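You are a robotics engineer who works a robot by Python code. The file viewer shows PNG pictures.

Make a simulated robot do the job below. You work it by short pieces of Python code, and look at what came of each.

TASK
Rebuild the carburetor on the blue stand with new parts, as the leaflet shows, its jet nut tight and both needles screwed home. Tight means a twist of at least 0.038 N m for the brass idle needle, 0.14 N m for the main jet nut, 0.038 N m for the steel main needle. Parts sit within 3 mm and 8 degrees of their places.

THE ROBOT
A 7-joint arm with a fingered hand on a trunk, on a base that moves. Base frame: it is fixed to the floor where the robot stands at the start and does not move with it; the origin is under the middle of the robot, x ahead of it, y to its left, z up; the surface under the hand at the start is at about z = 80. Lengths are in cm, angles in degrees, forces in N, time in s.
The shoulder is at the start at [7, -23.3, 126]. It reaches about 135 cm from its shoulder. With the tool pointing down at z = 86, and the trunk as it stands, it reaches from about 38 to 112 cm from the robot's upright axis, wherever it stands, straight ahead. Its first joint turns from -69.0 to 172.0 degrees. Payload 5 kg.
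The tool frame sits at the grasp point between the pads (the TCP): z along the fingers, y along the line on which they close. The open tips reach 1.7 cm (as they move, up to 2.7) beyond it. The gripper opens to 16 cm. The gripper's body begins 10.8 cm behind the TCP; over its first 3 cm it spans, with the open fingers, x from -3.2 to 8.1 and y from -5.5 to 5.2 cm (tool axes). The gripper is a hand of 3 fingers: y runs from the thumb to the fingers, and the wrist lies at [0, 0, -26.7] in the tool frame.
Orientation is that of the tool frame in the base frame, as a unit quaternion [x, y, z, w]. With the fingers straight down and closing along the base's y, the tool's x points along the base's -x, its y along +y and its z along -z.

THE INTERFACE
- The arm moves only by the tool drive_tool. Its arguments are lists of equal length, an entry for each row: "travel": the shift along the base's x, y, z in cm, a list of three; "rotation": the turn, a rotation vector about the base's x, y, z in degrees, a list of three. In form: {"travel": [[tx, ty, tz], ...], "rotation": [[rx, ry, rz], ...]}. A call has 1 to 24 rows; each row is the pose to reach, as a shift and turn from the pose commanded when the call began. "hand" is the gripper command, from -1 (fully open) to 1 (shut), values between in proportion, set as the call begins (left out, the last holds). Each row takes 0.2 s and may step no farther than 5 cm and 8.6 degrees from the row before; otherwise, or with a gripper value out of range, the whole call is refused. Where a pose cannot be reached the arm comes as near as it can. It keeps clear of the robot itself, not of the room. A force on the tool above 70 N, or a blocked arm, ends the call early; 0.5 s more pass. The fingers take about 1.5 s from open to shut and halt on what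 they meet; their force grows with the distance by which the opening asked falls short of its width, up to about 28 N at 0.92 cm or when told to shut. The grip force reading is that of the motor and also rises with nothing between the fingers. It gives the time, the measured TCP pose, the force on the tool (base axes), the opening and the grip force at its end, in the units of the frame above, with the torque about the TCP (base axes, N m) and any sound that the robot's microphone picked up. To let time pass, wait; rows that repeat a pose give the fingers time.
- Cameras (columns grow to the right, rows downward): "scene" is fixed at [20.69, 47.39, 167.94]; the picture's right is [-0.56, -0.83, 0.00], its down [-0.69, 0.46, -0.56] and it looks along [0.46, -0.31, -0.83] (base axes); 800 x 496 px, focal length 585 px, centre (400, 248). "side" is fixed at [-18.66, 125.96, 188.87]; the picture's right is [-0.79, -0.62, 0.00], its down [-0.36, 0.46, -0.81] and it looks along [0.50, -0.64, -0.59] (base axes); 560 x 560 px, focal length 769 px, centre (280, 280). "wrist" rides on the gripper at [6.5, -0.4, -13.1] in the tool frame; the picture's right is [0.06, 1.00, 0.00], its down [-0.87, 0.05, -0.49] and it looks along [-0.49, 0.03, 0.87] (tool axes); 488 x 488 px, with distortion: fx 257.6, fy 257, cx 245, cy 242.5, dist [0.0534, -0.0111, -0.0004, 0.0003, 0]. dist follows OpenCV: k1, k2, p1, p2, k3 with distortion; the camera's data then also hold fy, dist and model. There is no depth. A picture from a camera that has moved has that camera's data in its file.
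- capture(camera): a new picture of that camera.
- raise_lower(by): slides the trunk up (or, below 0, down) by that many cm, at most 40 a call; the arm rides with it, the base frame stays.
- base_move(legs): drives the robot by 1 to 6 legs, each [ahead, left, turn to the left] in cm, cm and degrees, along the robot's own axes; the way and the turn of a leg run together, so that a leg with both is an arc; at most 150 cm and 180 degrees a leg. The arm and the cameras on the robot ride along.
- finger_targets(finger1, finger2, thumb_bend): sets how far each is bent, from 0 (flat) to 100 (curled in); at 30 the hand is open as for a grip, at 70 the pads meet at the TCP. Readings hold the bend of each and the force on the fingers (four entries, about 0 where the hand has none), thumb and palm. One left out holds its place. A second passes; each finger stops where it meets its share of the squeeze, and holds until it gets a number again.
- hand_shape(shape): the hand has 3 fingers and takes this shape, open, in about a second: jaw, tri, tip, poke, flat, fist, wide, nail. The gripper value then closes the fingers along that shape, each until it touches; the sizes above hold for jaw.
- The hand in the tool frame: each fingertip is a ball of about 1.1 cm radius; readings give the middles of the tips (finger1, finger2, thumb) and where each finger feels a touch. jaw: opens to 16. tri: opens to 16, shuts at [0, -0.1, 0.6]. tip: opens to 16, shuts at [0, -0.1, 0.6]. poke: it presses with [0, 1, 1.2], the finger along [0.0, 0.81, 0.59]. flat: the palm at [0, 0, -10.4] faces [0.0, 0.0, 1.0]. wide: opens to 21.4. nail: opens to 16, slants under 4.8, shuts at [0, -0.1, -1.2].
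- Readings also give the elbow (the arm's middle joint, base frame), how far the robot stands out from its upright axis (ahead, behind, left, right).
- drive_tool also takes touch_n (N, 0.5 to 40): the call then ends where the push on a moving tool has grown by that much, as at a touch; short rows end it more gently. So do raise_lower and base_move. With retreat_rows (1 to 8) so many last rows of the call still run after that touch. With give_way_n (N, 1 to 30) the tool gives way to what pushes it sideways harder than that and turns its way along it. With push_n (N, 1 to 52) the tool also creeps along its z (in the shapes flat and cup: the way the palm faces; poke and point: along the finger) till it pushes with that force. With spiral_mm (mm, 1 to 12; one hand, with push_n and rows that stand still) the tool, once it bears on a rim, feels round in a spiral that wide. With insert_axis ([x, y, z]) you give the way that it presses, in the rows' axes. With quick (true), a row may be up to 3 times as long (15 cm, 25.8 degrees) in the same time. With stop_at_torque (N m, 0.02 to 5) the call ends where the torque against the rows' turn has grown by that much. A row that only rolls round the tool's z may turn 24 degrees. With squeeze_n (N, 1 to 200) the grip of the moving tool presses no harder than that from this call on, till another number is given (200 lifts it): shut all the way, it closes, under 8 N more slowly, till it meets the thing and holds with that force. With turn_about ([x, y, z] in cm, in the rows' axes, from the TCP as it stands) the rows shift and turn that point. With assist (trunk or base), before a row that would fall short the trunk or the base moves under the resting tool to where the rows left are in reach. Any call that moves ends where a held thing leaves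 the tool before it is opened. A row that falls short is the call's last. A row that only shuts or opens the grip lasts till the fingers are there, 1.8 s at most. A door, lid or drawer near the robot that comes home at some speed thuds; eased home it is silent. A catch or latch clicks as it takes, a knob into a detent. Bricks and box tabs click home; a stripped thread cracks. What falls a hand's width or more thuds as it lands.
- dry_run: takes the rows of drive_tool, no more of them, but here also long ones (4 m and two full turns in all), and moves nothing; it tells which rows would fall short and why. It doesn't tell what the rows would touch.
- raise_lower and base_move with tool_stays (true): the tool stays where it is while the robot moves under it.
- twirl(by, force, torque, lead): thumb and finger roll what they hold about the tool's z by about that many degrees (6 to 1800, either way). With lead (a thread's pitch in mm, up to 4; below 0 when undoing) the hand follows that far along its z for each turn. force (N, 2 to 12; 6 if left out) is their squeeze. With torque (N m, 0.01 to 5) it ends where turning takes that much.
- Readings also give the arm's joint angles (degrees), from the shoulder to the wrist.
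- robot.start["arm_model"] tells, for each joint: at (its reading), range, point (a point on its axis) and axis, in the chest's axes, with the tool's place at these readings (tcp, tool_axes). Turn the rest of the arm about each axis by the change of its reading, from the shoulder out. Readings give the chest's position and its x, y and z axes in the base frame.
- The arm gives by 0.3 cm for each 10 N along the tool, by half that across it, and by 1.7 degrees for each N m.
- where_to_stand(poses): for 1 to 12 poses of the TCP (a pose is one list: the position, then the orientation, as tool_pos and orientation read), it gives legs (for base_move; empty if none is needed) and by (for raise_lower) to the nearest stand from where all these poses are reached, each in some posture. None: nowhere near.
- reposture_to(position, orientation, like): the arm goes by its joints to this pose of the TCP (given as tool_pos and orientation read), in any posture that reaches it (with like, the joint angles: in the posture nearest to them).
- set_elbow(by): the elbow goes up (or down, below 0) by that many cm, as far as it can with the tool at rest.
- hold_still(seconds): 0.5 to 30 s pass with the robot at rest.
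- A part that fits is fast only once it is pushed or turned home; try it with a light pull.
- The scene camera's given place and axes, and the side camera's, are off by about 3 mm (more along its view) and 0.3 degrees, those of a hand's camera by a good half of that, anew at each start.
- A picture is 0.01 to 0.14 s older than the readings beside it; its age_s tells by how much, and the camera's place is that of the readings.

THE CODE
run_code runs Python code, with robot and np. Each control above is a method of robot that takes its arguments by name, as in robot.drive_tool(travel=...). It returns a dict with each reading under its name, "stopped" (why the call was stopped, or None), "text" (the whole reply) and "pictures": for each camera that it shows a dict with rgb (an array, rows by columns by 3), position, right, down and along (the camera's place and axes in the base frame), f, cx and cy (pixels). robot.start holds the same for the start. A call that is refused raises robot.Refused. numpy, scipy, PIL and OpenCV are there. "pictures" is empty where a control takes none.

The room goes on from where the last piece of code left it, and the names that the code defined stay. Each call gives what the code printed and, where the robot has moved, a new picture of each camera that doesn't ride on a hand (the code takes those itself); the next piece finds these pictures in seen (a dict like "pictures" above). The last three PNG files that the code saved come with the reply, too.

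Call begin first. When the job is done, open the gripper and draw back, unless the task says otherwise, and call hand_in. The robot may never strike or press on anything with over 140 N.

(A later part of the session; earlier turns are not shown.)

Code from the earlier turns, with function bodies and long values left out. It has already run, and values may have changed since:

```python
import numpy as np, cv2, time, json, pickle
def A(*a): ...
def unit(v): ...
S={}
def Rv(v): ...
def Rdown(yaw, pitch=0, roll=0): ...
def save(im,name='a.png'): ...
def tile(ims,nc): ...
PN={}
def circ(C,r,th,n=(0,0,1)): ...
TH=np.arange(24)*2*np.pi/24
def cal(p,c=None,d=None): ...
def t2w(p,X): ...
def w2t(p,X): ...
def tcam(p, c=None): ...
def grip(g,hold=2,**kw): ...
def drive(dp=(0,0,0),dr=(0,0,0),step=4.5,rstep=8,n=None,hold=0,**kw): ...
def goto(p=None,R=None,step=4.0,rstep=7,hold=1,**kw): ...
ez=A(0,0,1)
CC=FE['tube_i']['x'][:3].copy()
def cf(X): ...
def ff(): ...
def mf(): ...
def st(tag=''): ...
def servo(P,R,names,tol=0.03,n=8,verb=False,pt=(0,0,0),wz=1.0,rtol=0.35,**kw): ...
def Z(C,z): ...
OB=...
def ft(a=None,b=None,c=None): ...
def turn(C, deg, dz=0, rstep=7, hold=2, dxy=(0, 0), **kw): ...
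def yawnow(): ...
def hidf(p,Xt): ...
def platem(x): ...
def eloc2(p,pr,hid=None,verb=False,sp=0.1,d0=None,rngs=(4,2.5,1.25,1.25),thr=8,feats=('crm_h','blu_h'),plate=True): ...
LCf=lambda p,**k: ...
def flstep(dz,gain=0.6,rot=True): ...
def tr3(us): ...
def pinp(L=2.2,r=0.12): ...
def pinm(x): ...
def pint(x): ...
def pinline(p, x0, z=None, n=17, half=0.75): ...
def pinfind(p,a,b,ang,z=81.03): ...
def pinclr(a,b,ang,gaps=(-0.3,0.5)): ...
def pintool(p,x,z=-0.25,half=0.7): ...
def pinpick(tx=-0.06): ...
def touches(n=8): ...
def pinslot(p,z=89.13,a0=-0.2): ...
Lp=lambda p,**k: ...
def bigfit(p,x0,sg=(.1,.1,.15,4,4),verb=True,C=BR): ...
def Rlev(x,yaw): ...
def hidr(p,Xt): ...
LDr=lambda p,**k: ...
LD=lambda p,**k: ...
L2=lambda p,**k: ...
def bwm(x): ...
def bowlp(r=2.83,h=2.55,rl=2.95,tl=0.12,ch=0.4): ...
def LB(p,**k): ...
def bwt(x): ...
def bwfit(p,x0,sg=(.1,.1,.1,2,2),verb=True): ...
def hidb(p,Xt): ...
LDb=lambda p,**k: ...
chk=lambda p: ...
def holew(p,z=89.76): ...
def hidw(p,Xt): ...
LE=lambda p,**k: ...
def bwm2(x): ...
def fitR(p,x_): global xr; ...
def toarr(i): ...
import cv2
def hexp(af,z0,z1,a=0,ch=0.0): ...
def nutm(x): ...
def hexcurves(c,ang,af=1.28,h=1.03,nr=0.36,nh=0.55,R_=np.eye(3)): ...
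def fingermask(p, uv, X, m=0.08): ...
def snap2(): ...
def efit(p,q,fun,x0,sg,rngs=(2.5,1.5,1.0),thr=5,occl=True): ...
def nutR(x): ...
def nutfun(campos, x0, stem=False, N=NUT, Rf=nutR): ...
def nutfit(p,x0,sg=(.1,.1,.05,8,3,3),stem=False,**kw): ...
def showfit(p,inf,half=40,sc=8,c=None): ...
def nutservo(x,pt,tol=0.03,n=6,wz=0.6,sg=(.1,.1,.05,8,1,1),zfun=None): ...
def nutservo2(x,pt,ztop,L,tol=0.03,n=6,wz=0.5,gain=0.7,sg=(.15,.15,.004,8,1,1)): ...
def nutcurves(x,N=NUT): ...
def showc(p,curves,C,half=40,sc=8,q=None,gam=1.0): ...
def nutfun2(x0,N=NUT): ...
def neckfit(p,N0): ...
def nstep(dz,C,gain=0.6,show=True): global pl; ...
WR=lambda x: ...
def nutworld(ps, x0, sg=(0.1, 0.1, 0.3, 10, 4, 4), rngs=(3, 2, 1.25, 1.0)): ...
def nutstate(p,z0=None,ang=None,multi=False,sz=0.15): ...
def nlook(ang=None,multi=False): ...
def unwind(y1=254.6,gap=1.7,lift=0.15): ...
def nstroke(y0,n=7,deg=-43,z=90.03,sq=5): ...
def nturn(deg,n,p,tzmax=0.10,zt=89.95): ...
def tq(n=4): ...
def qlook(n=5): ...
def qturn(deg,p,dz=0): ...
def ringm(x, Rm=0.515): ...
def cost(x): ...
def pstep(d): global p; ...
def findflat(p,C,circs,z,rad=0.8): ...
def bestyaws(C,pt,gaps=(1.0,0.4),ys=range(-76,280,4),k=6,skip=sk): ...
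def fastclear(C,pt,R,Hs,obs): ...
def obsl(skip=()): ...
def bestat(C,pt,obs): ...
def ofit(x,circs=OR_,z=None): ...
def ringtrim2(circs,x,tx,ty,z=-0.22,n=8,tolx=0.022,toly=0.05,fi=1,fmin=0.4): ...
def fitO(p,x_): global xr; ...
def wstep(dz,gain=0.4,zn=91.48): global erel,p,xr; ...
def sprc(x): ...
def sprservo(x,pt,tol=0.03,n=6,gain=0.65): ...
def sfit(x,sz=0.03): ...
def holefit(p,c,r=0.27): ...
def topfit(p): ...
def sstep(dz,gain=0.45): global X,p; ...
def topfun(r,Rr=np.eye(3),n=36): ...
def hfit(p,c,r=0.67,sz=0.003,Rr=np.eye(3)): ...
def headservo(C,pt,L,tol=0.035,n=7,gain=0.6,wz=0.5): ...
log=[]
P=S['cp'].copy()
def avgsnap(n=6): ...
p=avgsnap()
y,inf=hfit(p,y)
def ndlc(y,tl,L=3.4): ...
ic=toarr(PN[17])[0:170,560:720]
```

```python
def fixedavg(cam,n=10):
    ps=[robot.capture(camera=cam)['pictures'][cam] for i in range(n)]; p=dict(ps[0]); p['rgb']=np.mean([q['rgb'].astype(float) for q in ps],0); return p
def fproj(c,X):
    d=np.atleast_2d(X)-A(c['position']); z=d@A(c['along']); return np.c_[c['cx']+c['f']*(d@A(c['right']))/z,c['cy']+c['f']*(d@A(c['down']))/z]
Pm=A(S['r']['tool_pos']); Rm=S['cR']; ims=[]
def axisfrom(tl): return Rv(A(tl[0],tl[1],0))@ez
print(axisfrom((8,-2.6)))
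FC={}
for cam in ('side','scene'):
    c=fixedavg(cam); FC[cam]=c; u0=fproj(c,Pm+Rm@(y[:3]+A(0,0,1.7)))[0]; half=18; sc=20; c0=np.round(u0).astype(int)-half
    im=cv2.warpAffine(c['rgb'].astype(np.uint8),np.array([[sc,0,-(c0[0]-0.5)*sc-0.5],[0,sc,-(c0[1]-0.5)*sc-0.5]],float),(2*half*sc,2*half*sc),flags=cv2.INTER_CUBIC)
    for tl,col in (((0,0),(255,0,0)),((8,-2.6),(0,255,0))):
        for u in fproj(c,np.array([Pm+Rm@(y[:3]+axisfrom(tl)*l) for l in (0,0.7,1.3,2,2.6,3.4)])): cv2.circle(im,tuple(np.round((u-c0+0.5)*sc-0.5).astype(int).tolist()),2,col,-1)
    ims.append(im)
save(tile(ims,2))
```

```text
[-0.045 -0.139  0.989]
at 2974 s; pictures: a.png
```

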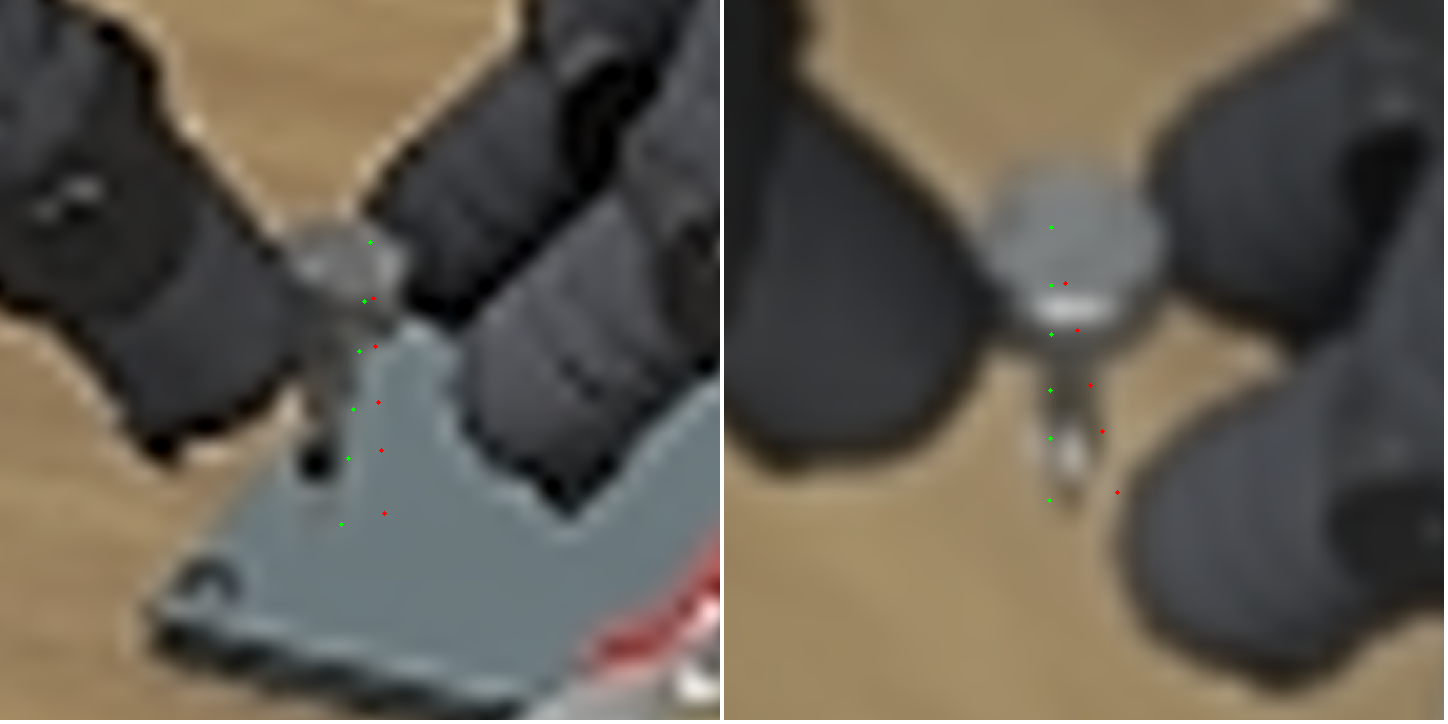

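```python
tl=(8.3,-2.6); Rt_=Rv(A(tl[0],tl[1],0)); hN=y[:3].copy(); tipS=hN+axisfrom(tl)*3.4; endS=hN+axisfrom(tl)*2.6
Rs=Rdown(138)@Rt_.T
goto(Z(CC,95.5)-Rs@tipS,Rs,step=1.5,rstep=3); goto(Z(CC,93.3)-Rs@tipS,Rs,step=1)
p=servo(Z(CC,92.6),Rs,LE,pt=tipS,tol=0.045,wz=0.4,n=5)
p=snap2(); print(LE(p)); y,inf=hfit(p,hN,Rr=Rt_); print(y,inf['inl'],cf(t2w(p,tipS))); st()
def wcirc(q,z,r,C=None): return np.array([w2t(q,u) for u in circ(Z(CC if C is None else C,z),r,TH)])
save(showc(p,[wcirc(p,92.07,0.52),circ(endS,0.24,TH,axisfrom(tl)),wcirc(p,89.9,0.79)],endS,36,12,gam=0.8))
```

```text
servo end [ 0.006  0.005 -0.015] [-0.102  0.092  0.112] it 2 n 10
9
[0.767 0.196 0.188 0.673] 17 [-0.007 -0.003 92.61 ]
 z 96.08 gap 1.83 gf 3.0 ff [2.9, 0.1, 0.1, 0.0, 2.8, 0.1] F [-0.9, 0.1, -0.7] T [0.0, -0.01, 0.0] tips [[1.51, 1.63, 0.75], [-1.45, 2.01, 0.59], [-0.02, -1.32, 0.44]]  {'touch': [[1.05, 0.81, 0.73], None, [0.4, -0.49, 0.61]]}
at 2978 s; pictures: scene, side, a.png
```

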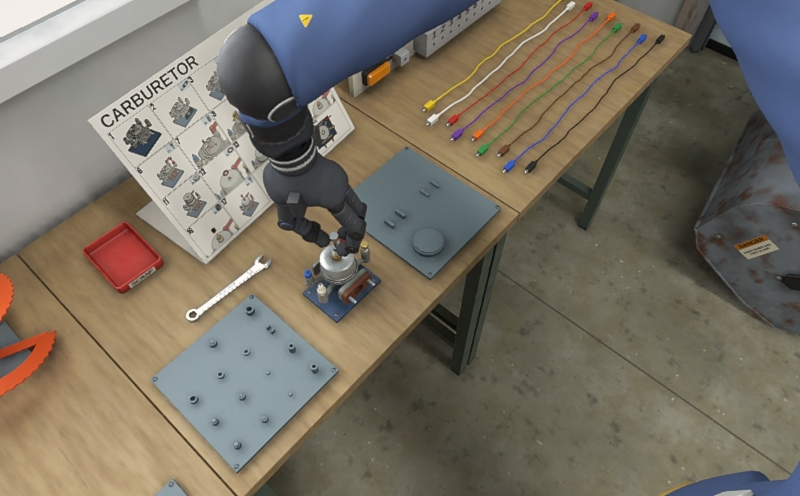

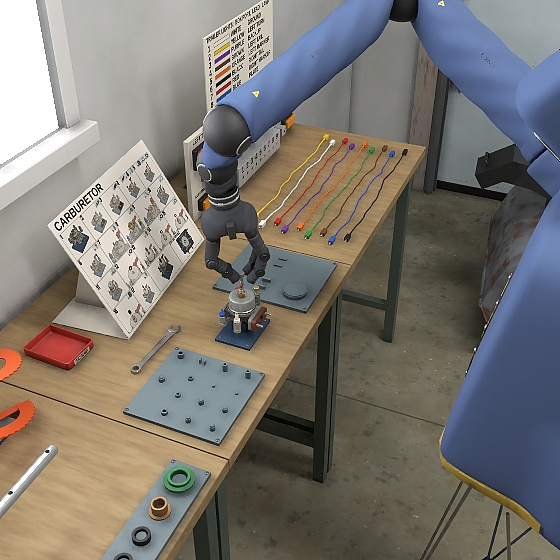

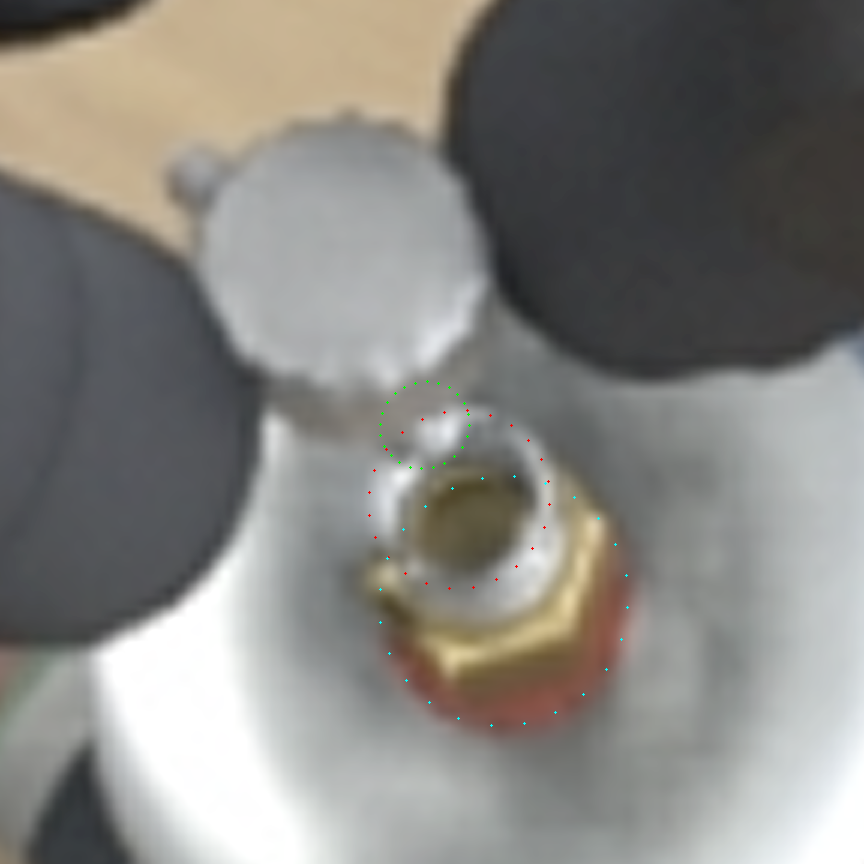

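```python
Cn=CC+Z(Rs@A(0.015,-0.01,0),0); y0h=y.copy(); X=t2w(p,tipS)
def dstep(dz,gain=0.45,pt=None):
    global p,X,y
    pt=tipS if pt is None else pt
    e=(Cn-t2w(p,pt))*A(1,1,0); drive(e*gain*(np.linalg.norm(e)>0.02)+A(0,0,-dz),step=0.3,hold=3); p=snap2(); k=LE(p); X=t2w(p,tipS); y,inf=hfit(p,y0h,Rr=Rt_); p['hd']=(y-y0h)[:2]
    print('tip z %.2f top %.2f'%(X[2],t2w(p,hN)[2]),k,'e',(Cn-t2w(p,pt))[:2].round(2),'hd',p['hd'].round(3),inf['inl'],[ff()[k] for k in(0,4)],mf(),[t[2] for t in S['r'].get('touch',[]) if t],S['r'].get('sound') or ''); return p
log=[]
for dz in (0.4,0.35,0.25,0.2,0.15,0.15,0.15,0.15):
    log.append(dstep(dz))
    if mf()[2]>0.9 or np.linalg.norm(mf()[:2])>1.5 or np.linalg.norm(p['hd'])>0.07: break
save(tile([showc(q,[],endS,30,7,gam=0.8) for q in log[-8:]],4))
```

```text
tip z 92.28 top 95.68 8 e [0.05 0.05] hd [-0.004 -0.005] 16 [2.9, 2.9] [0.0, 0.28, -0.29] [0.77, 0.54] 
tip z 91.82 top 95.22 8 e [-0.04  0.05] hd [0.01 0.  ] 17 [3.0, 2.8] [-0.11, -0.05, 0.09] [0.75, 0.56] 
tip z 91.61 top 95.01 8 e [-0.03 -0.06] hd [ 0.002 -0.002] 16 [2.9, 2.8] [-0.07, 0.12, -0.57] [0.69, 0.61] 
tip z 91.41 top 94.81 8 e [ 0.01 -0.02] hd [0.018 0.005] 20 [2.9, 2.9] [-0.02, -0.04, 0.02] [0.7, 0.55] 
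tip z 91.34 top 94.74 8 e [-0.01  0.02] hd [0.003 0.002] 19 [2.9, 2.8] [0.01, -0.06, -0.28] [0.64, 0.65] 
tip z 91.19 top 94.59 8 e [0.05 0.  ] hd [0.02  0.005] 20 [2.9, 2.8] [0.11, 0.18, 0.11] [0.8, 0.59] 
tip z 91.06 top 94.46 8 e [ 0.03 -0.05] hd [0.012 0.005] 19 [2.9, 2.8] [0.17, 0.17, 0.21] [0.69, 0.61] 
tip z 90.94 top 94.34 8 e [-0.    0.01] hd [0.01  0.004] 17 [3.0, 2.8] [0.19, -0.07, -0.28] [0.66, 0.69]
at 2985 s; pictures: scene, side, a.png
```

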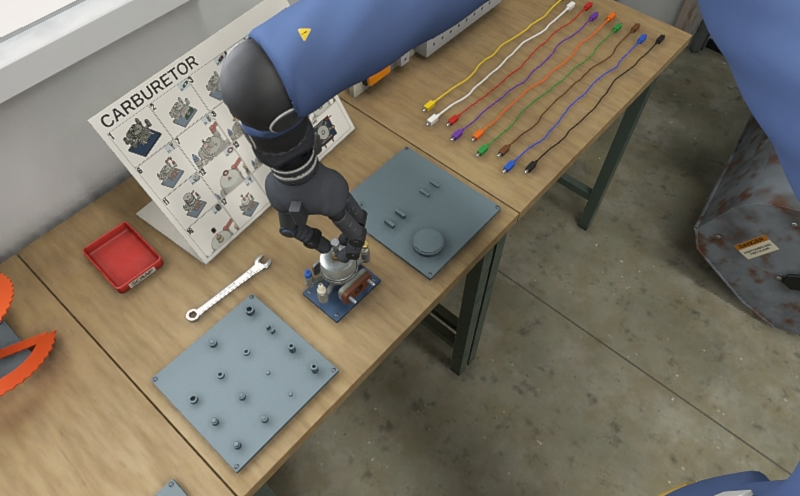

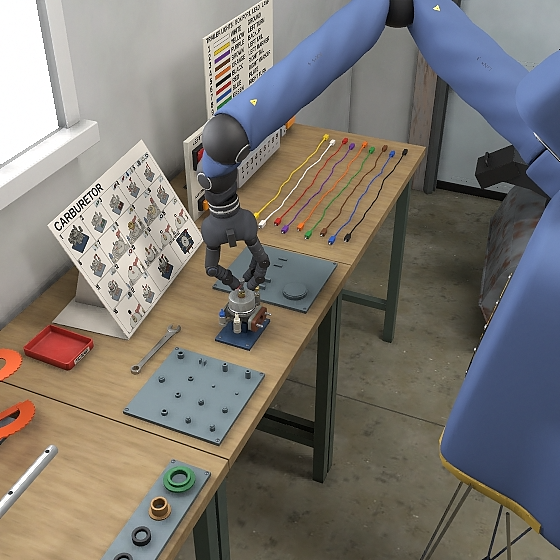

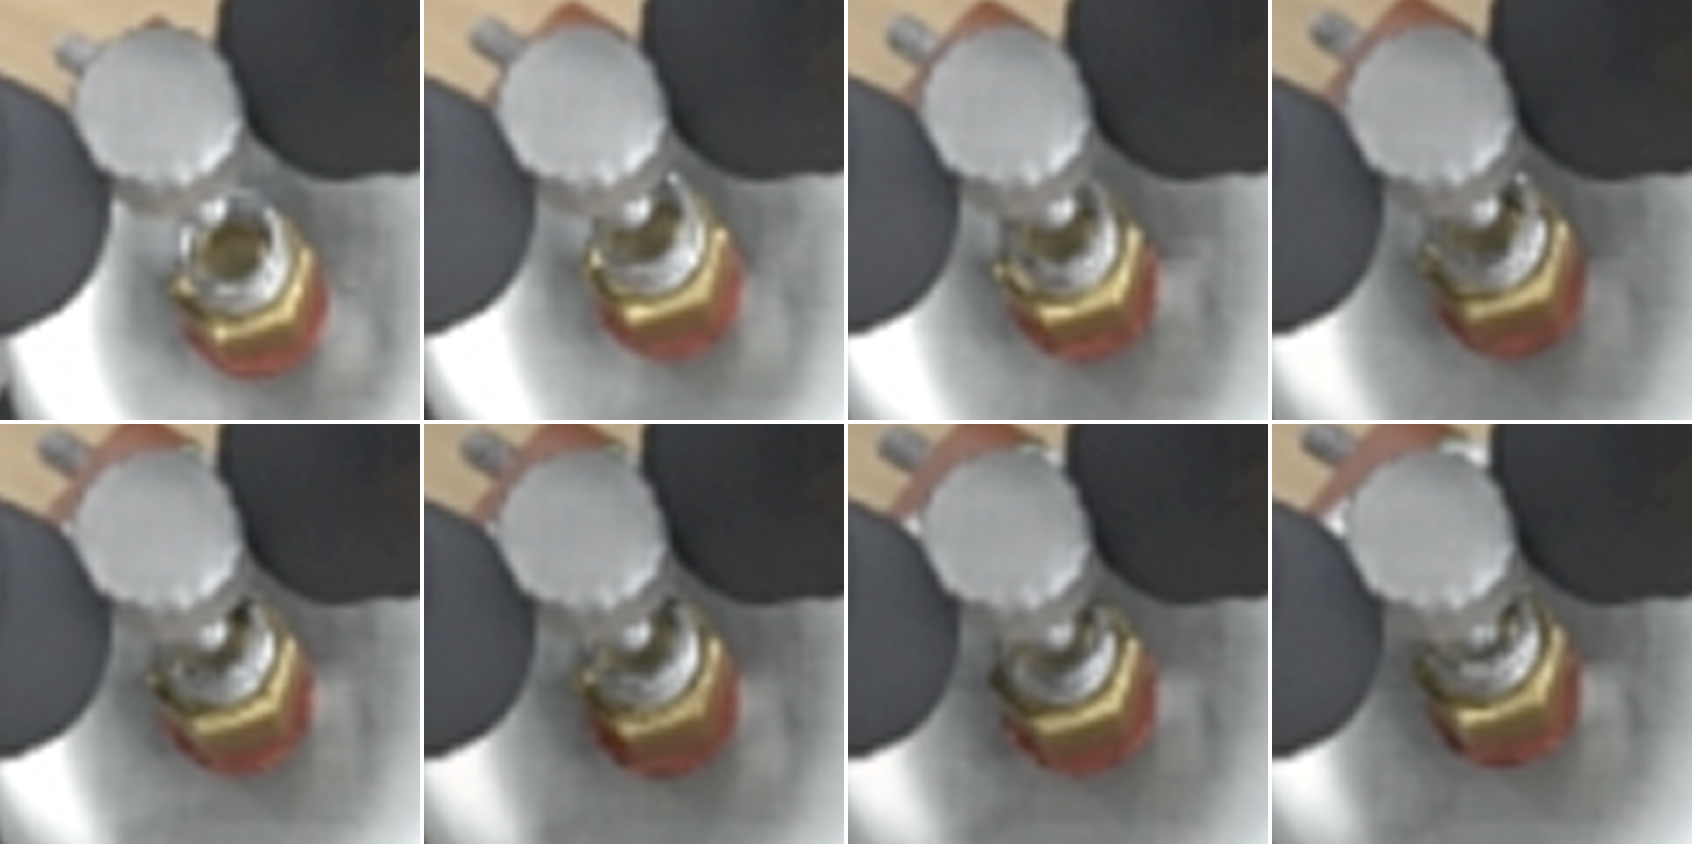

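```python
log=[]
for dz in (0.12,)*13:
    log.append(dstep(dz,0.35,pt=hN+axisfrom(tl)*2.0))
    if mf()[2]>0.8 or np.linalg.norm(mf()[:2])>1.5 or np.linalg.norm(p['hd'])>0.07: break
save(tile([showc(q,[],endS,30,7,gam=0.8) for q in log[-8:]],4))
```

```text
tip z 90.65 top 94.05 4 e [-0.15 -0.  ] hd [0.023 0.001] 14 [2.8, 2.9] [0.24, 0.48, -0.22] [0.68, 0.66] 
tip z 90.69 top 94.09 3 e [-0.13  0.03] hd [0.031 0.009] 16 [2.8, 2.8] [0.14, -0.16, -0.02] [0.74, 0.58] 
tip z 90.55 top 93.95 6 e [0.09 0.02] hd [0.011 0.004] 17 [2.9, 2.9] [0.37, 0.4, 0.09] [0.75, 0.63] 
tip z 90.45 top 93.85 7 e [ 0.02 -0.03] hd [0.024 0.002] 17 [2.8, 2.8] [0.14, -0.23, -0.27] [0.72, 0.64] 
tip z 90.37 top 93.77 4 e [-0.1  -0.03] hd [ 0.01  -0.001] 16 [2.8, 2.9] [0.39, 0.13, 0.09] [0.69, 0.55] 
tip z 90.13 top 93.53 7 e [ 0.12 -0.01] hd [ 0.086 -0.021] 14 [2.6, 2.8] [0.14, -0.1, -0.01] [0.76, 0.65]
at 2991 s; pictures: scene, side, a.png
```

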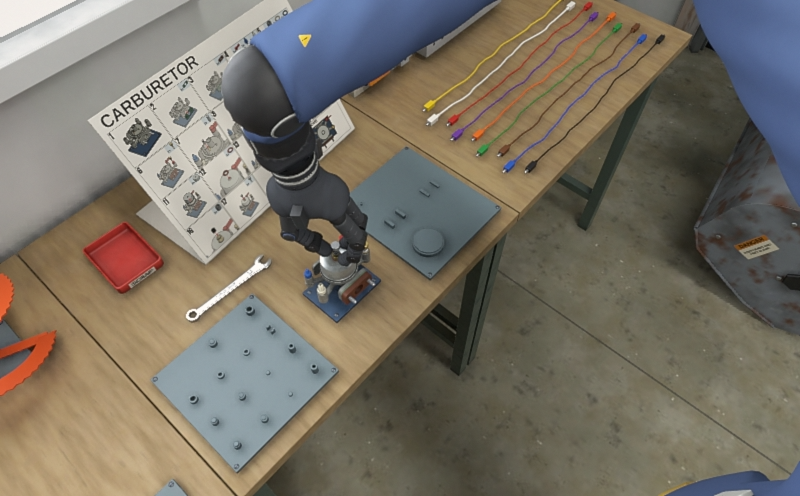

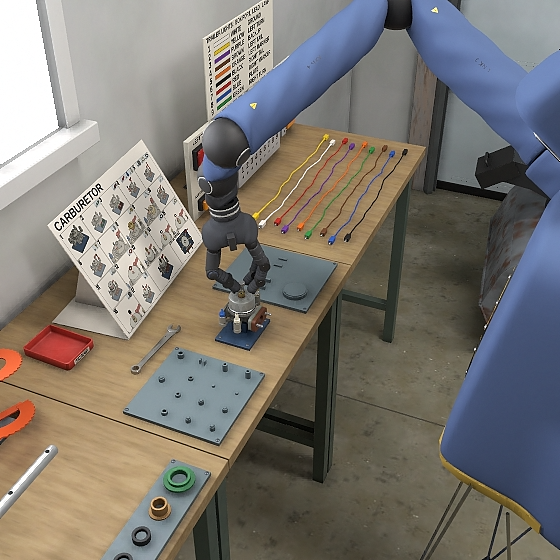

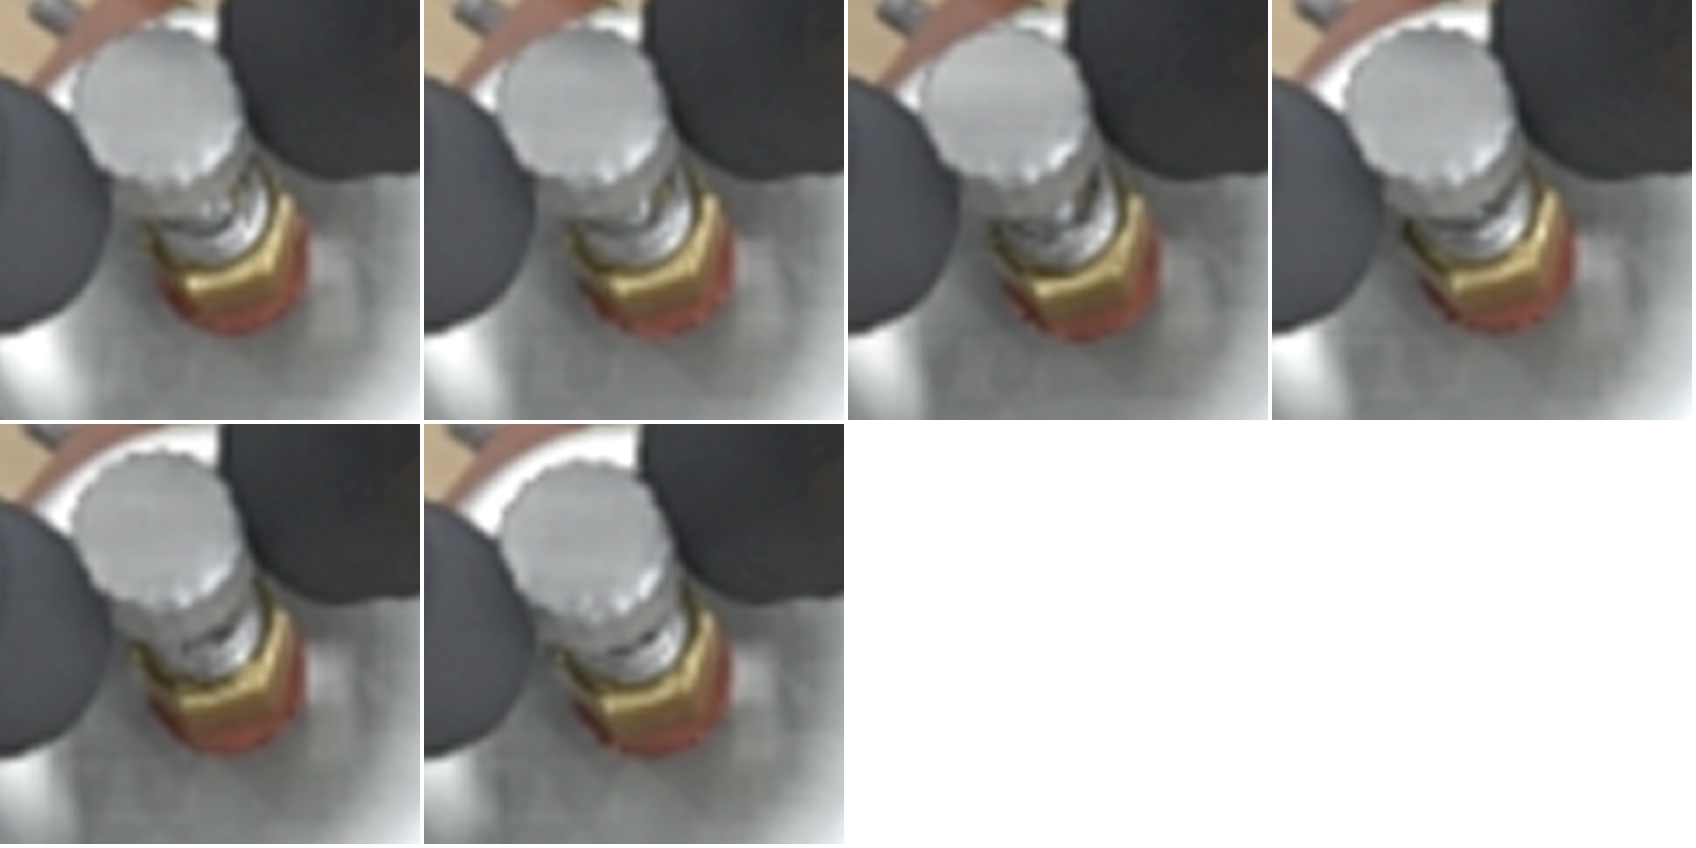

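```python
def dstep(dz,gain=0.45,pt=None):
    global p,X,y,kk
    pt=tipS if pt is None else pt
    e=(Cn-t2w(p,pt))*A(1,1,0)*(kk>=6); drive(e*gain*(np.linalg.norm(e)>0.02)+A(0,0,-dz),step=0.3,hold=3); p=snap2(); kk=LE(p); X=t2w(p,tipS); y,inf=hfit(p,y,Rr=Rt_); p['hd']=(y-y0h)[:2]
    print('tip z %.2f top %.2f fk %.2f'%(X[2],t2w(p,hN)[2],S['r']['tool_pos'][2]),kk,'e',(Cn-t2w(p,pt))[:2].round(2),'hd',p['hd'].round(3),inf['inl'],[ff()[k] for k in(0,4)],mf(),[t[2] for t in S['r'].get('touch',[]) if t],S['r'].get('sound') or ''); return p
kk=7; log=[dstep(0.0,0.6,pt=hN+axisfrom(tl)*1.0)]
for dz in (0.09,)*8:
    log.append(dstep(dz,0.35,pt=hN+axisfrom(tl)*1.0))
    if mf()[2]>0.8 or np.linalg.norm(mf()[:2])>1.5 or np.linalg.norm(p['hd'])>0.14: break
save(tile([showc(q,[],hN+A(0,0,1.2),30,7,gam=0.8) for q in log[-8:]],4))
```

```text
tip z 90.12 top 93.52 fk 93.70 7 e [0.03 0.03] hd [ 0.035 -0.056] 9 [1.9, 3.7] [-0.49, 1.54, 0.23] [0.7, 0.62] 
tip z 90.14 top 93.54 fk 93.69 7 e [-0.03 -0.01] hd [ 0.028 -0.014] 13 [2.6, 2.8] [-1.36, 1.22, 0.11] [0.76, 0.6]
at 2992 s; pictures: scene, side, a.png
```

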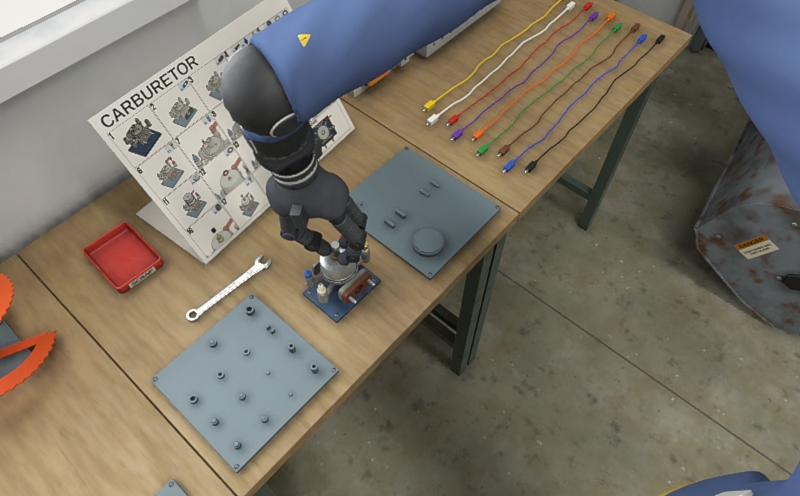

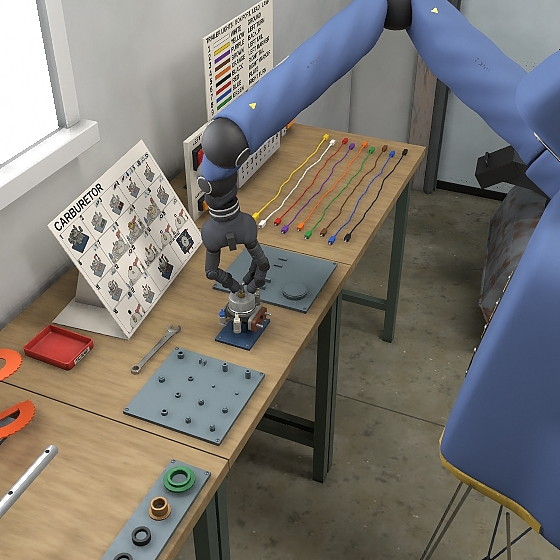

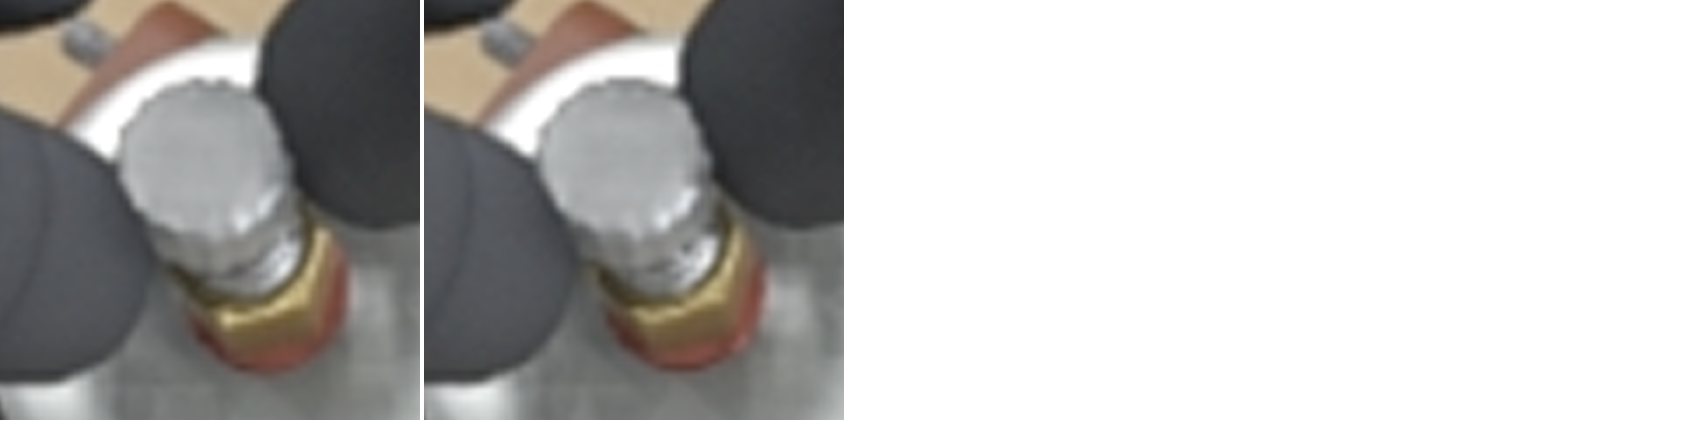

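```python
for i in range(6):
    F=A(mf()); drive(Z(F*0.015,0)+A(0,0,-0.07),hold=3); p=snap2(); kk=LE(p); y,inf=hfit(p,y,Rr=Rt_)
    print('top %.2f fk %.2f'%(t2w(p,hN)[2],S['r']['tool_pos'][2]),kk,'hd',(y-y0h)[:2].round(3),[ff()[k] for k in(0,4)],mf(),[t[2] for t in S['r'].get('touch',[]) if t],S['r'].get('sound') or '')
    if mf()[2]>0.9: break
```

```text
top 93.32 fk 93.41 7 hd [0.06  0.004] [2.5, 3.0] [-0.82, 0.56, -1.24] [0.68, 0.56] 
top 93.34 fk 93.38 7 hd [0.031 0.003] [2.3, 3.4] [-0.82, 1.48, -0.21] [0.66, 0.62] 
top 93.37 fk 93.37 7 hd [ 0.078 -0.006] [2.6, 3.2] [0.84, 0.85, 0.01] [0.67, 0.67] 
top 93.27 fk 93.26 8 hd [ 0.032 -0.002] [2.5, 3.8] [0.03, 1.12, 2.13] [0.59, 0.61]
at 2996 s; pictures: scene, side
```

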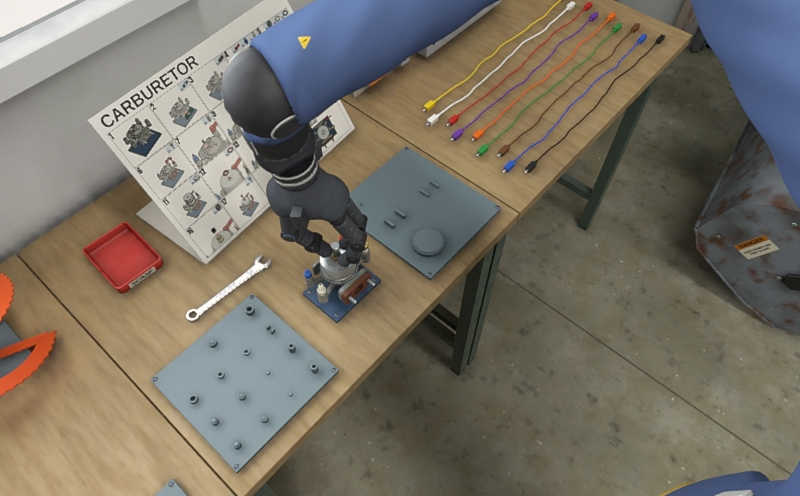

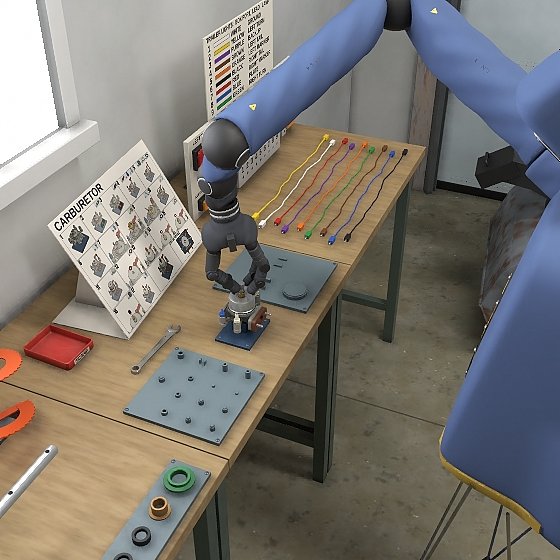

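```python
drive(A(0,0,0.04),hold=1); grip(2.4,hold=3); st()
hs=A(0.786,-0.02,0.22); HZ=dict(z=93.3)
goto(Z(CC,HZ['z']+0.1)-Rdown(138)@hs,Rdown(138),rstep=3); drive(hold=1)
def headworld(ps,z0,verb=True):
    # rays to the centre of the head's top face; height taken on the carburetor's axis and by crossing the rays
    o=[];Am=np.zeros((3,3));bm=np.zeros(3)
    for q in ps:
        c=w2t(q,Z(CC,z0)); yy,inf=efit(q,tcam(q),topfun(0),np.r_[c,0.672],A(.1,.1,.003,.006),rngs=(3,2,1.25,1),thr=3); q['fit']=inf
        cp=cal(q)['position']; d=unit(t2w(q,yy[:3])-cp); hh=unit(Z(CC-cp,0)); t=((CC-cp)@hh)/(d@hh); Xh=cp+d*t; o.append((Xh[2],np.cross(hh,Xh-Z(CC,Xh[2]))[2],inf['inl'],q.get('k',0)))
        M=np.eye(3)-np.outer(d,d); Am+=M; bm+=M@cp
    if verb: print(np.round(o,3).tolist(),'crossed',cf(np.linalg.solve(Am,bm)).round(3) if len(ps)>1 else '')
    return float(np.mean([a[0] for a in o]))
def rewind(y1=255,n=2):
    ps=[]; p=snap2(); p['k']=LE(p); ps.append(p); y0=yawnow()+360*np.round((70-S['r']['joint angles'][6]-yawnow())/360)
    for i in range(n):
        C0=S['cp']+S['cR']@(w2t(p,Z(CC,HZ['z'])) if p['k']>=6 else hs)
        turn(C0,(y1-y0)/n,rstep=8.4,hold=1); p=snap2(); p['k']=LE(p); ps.append(p)
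    HZ['z']=headworld(ps,HZ['z']); print('=> head top %.3f'%HZ['z']); return ps
ps=rewind()
save(tile([showfit(q,q['fit'],32,8) for q in ps],3))
```

```text
z 93.26 gap 2.42 gf 0.0 ff [0.0, 0.1, 0.0, 0.0, 0.0, 0.0] F [0.03, 0.36, 0.62] T [0.03, 0.0, 0.01] tips [[1.42, 2.35, 0.77], [-1.51, 2.31, 0.62], [0.03, -2.38, 0.53]]  
[[93.247, 0.007, 26.0, 8.0], [93.152, -0.049, 26.0, 10.0], [93.141, 0.036, 25.0, 8.0]] crossed [ 0.017  0.022 93.211]
=> head top 93.180
at 3004 s; pictures: scene, side, a.png
```

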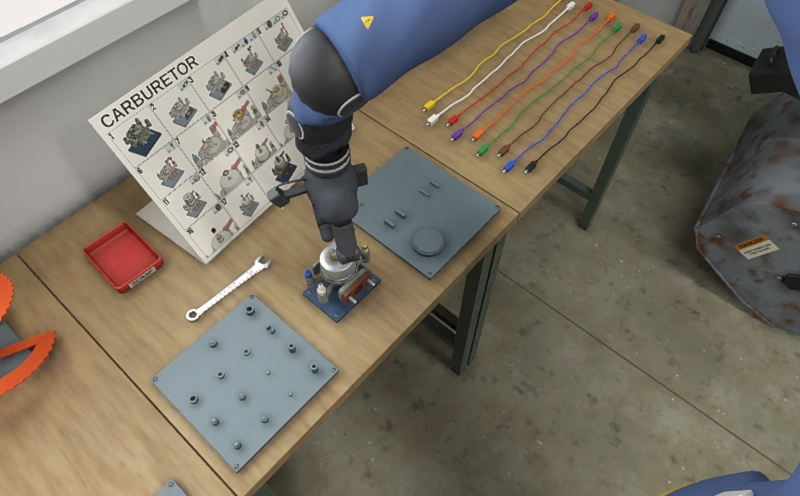

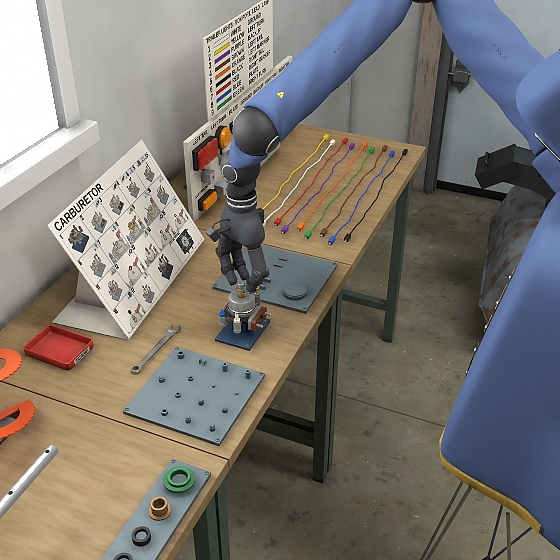

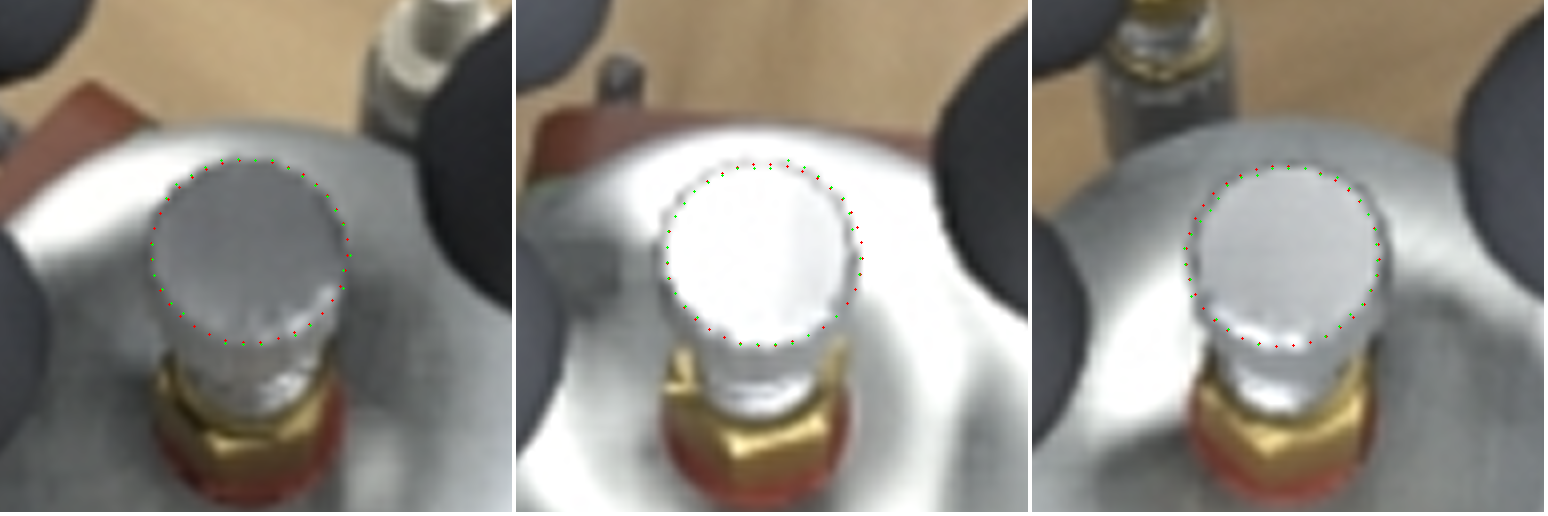

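```python
def slook():
    p=snap2(); p['k']=LE(p); c=w2t(p,Z(CC,HZ['z'])); yy,inf=hfit(p,np.r_[hs[:2],c[2] if p['k']>=6 else hs[2]]); p['fit']=inf; p['y']=yy
    print('yaw %.0f'%(yawnow()%360),p['k'],'c',c.round(2),'head',yy[:2].round(2),inf['inl'],'ff',[ff()[k] for k in(0,4)],'F',mf(),'Tz',S['r']['torque'][2],'tz',[t[2] for t in S['r'].get('touch',[]) if t],S['r'].get('sound') or '',S['r']['stopped'] or ''); return p
CL=((68.2,65.5,67.2),(69.3,None,67.9),(70.4,None,68.6))
def stroke2(y0=255,n=4,deg=-45,cl=CL):
    p,yy=headservo(Z(CC,HZ['z']),hs,LE,tol=0.045,n=4,gain=0.6)
    for t in cl: ft(*t)
    log=[slook()]
    for i in range(n):
        F=A(mf()); yy=log[-1]['y']; c=A(yy[0],yy[1],0.6) if log[-1]['fit']['inl']>=10 else A(hs[0],hs[1],0.6)
        tzs=[t[2] for t in S['r'].get('touch',[]) if t]
        turn(S['cp']+S['cR']@c,deg,dz=-0.01-0.02*(F[2]<0),dxy=np.clip(F[:2]*0.02,-0.08,0.08),rstep=8,hold=3); log.append(slook())
        if min(ff()[0],ff()[4])<0.5: break
    grip(2.3,hold=2); return log
log=stroke2(); ps=rewind(n=2)
save(tile([showfit(q,q['fit'],30,7) for q in log+ps],4))
```

```text
head [ 0.928 -0.005  0.377  0.666] 25 8 [0.02 0.03] [0.0, 0.0, 0.1]
  head [0.795 0.025 0.275 0.669] 22 8 [0.013 0.02 ] [0.1, 0.0, 0.0]
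  head [ 0.743 -0.031  0.251  0.669] 23 8 [0.007 0.035] [0.0, 0.0, 0.0]
  head [ 0.75  -0.03   0.251  0.672] 24 8 [0.004 0.031] [0.0, 0.1, 0.1]
yaw 255 8 c [ 0.74 -0.06  0.27] head [ 0.75 -0.06] 12 ff [0.2, 0.7] F [-0.56, 0.01, 0.17] Tz -0.01 tz [0.4]  
yaw 210 10 c [ 0.79 -0.05  0.2 ] head [ 0.79 -0.01] 17 ff [0.9, 1.7] F [-0.18, 0.33, 0.42] Tz 0.01 tz [0.6, 0.52]  
yaw 165 9 c [ 0.76 -0.06  0.22] head [ 0.74 -0.08] 12 ff [2.5, 2.0] F [1.68, -0.42, 0.75] Tz -0.03 tz [0.66, 0.61]  
yaw 120 6 c [ 0.71 -0.    0.31] head [ 0.72 -0.02] 19 ff [3.2, 1.4] F [-0.24, -2.11, -0.19] Tz 0.0 tz [0.72, 0.54]  
yaw 75 8 c [ 0.64 -0.01  0.22] head [0.63 0.05] 17 ff [3.2, 1.4] F [-1.08, -1.13, 0.63] Tz 0.01 tz [0.69, 0.54]  
[[93.251, 0.022, 24.0, 8.0], [93.196, -0.021, 23.0, 8.0], [93.098, 0.032, 29.0, 8.0]] crossed [ 0.014  0.025 93.185]
=> head top 93.182
at 3024 s; pictures: scene, side, a.png
```

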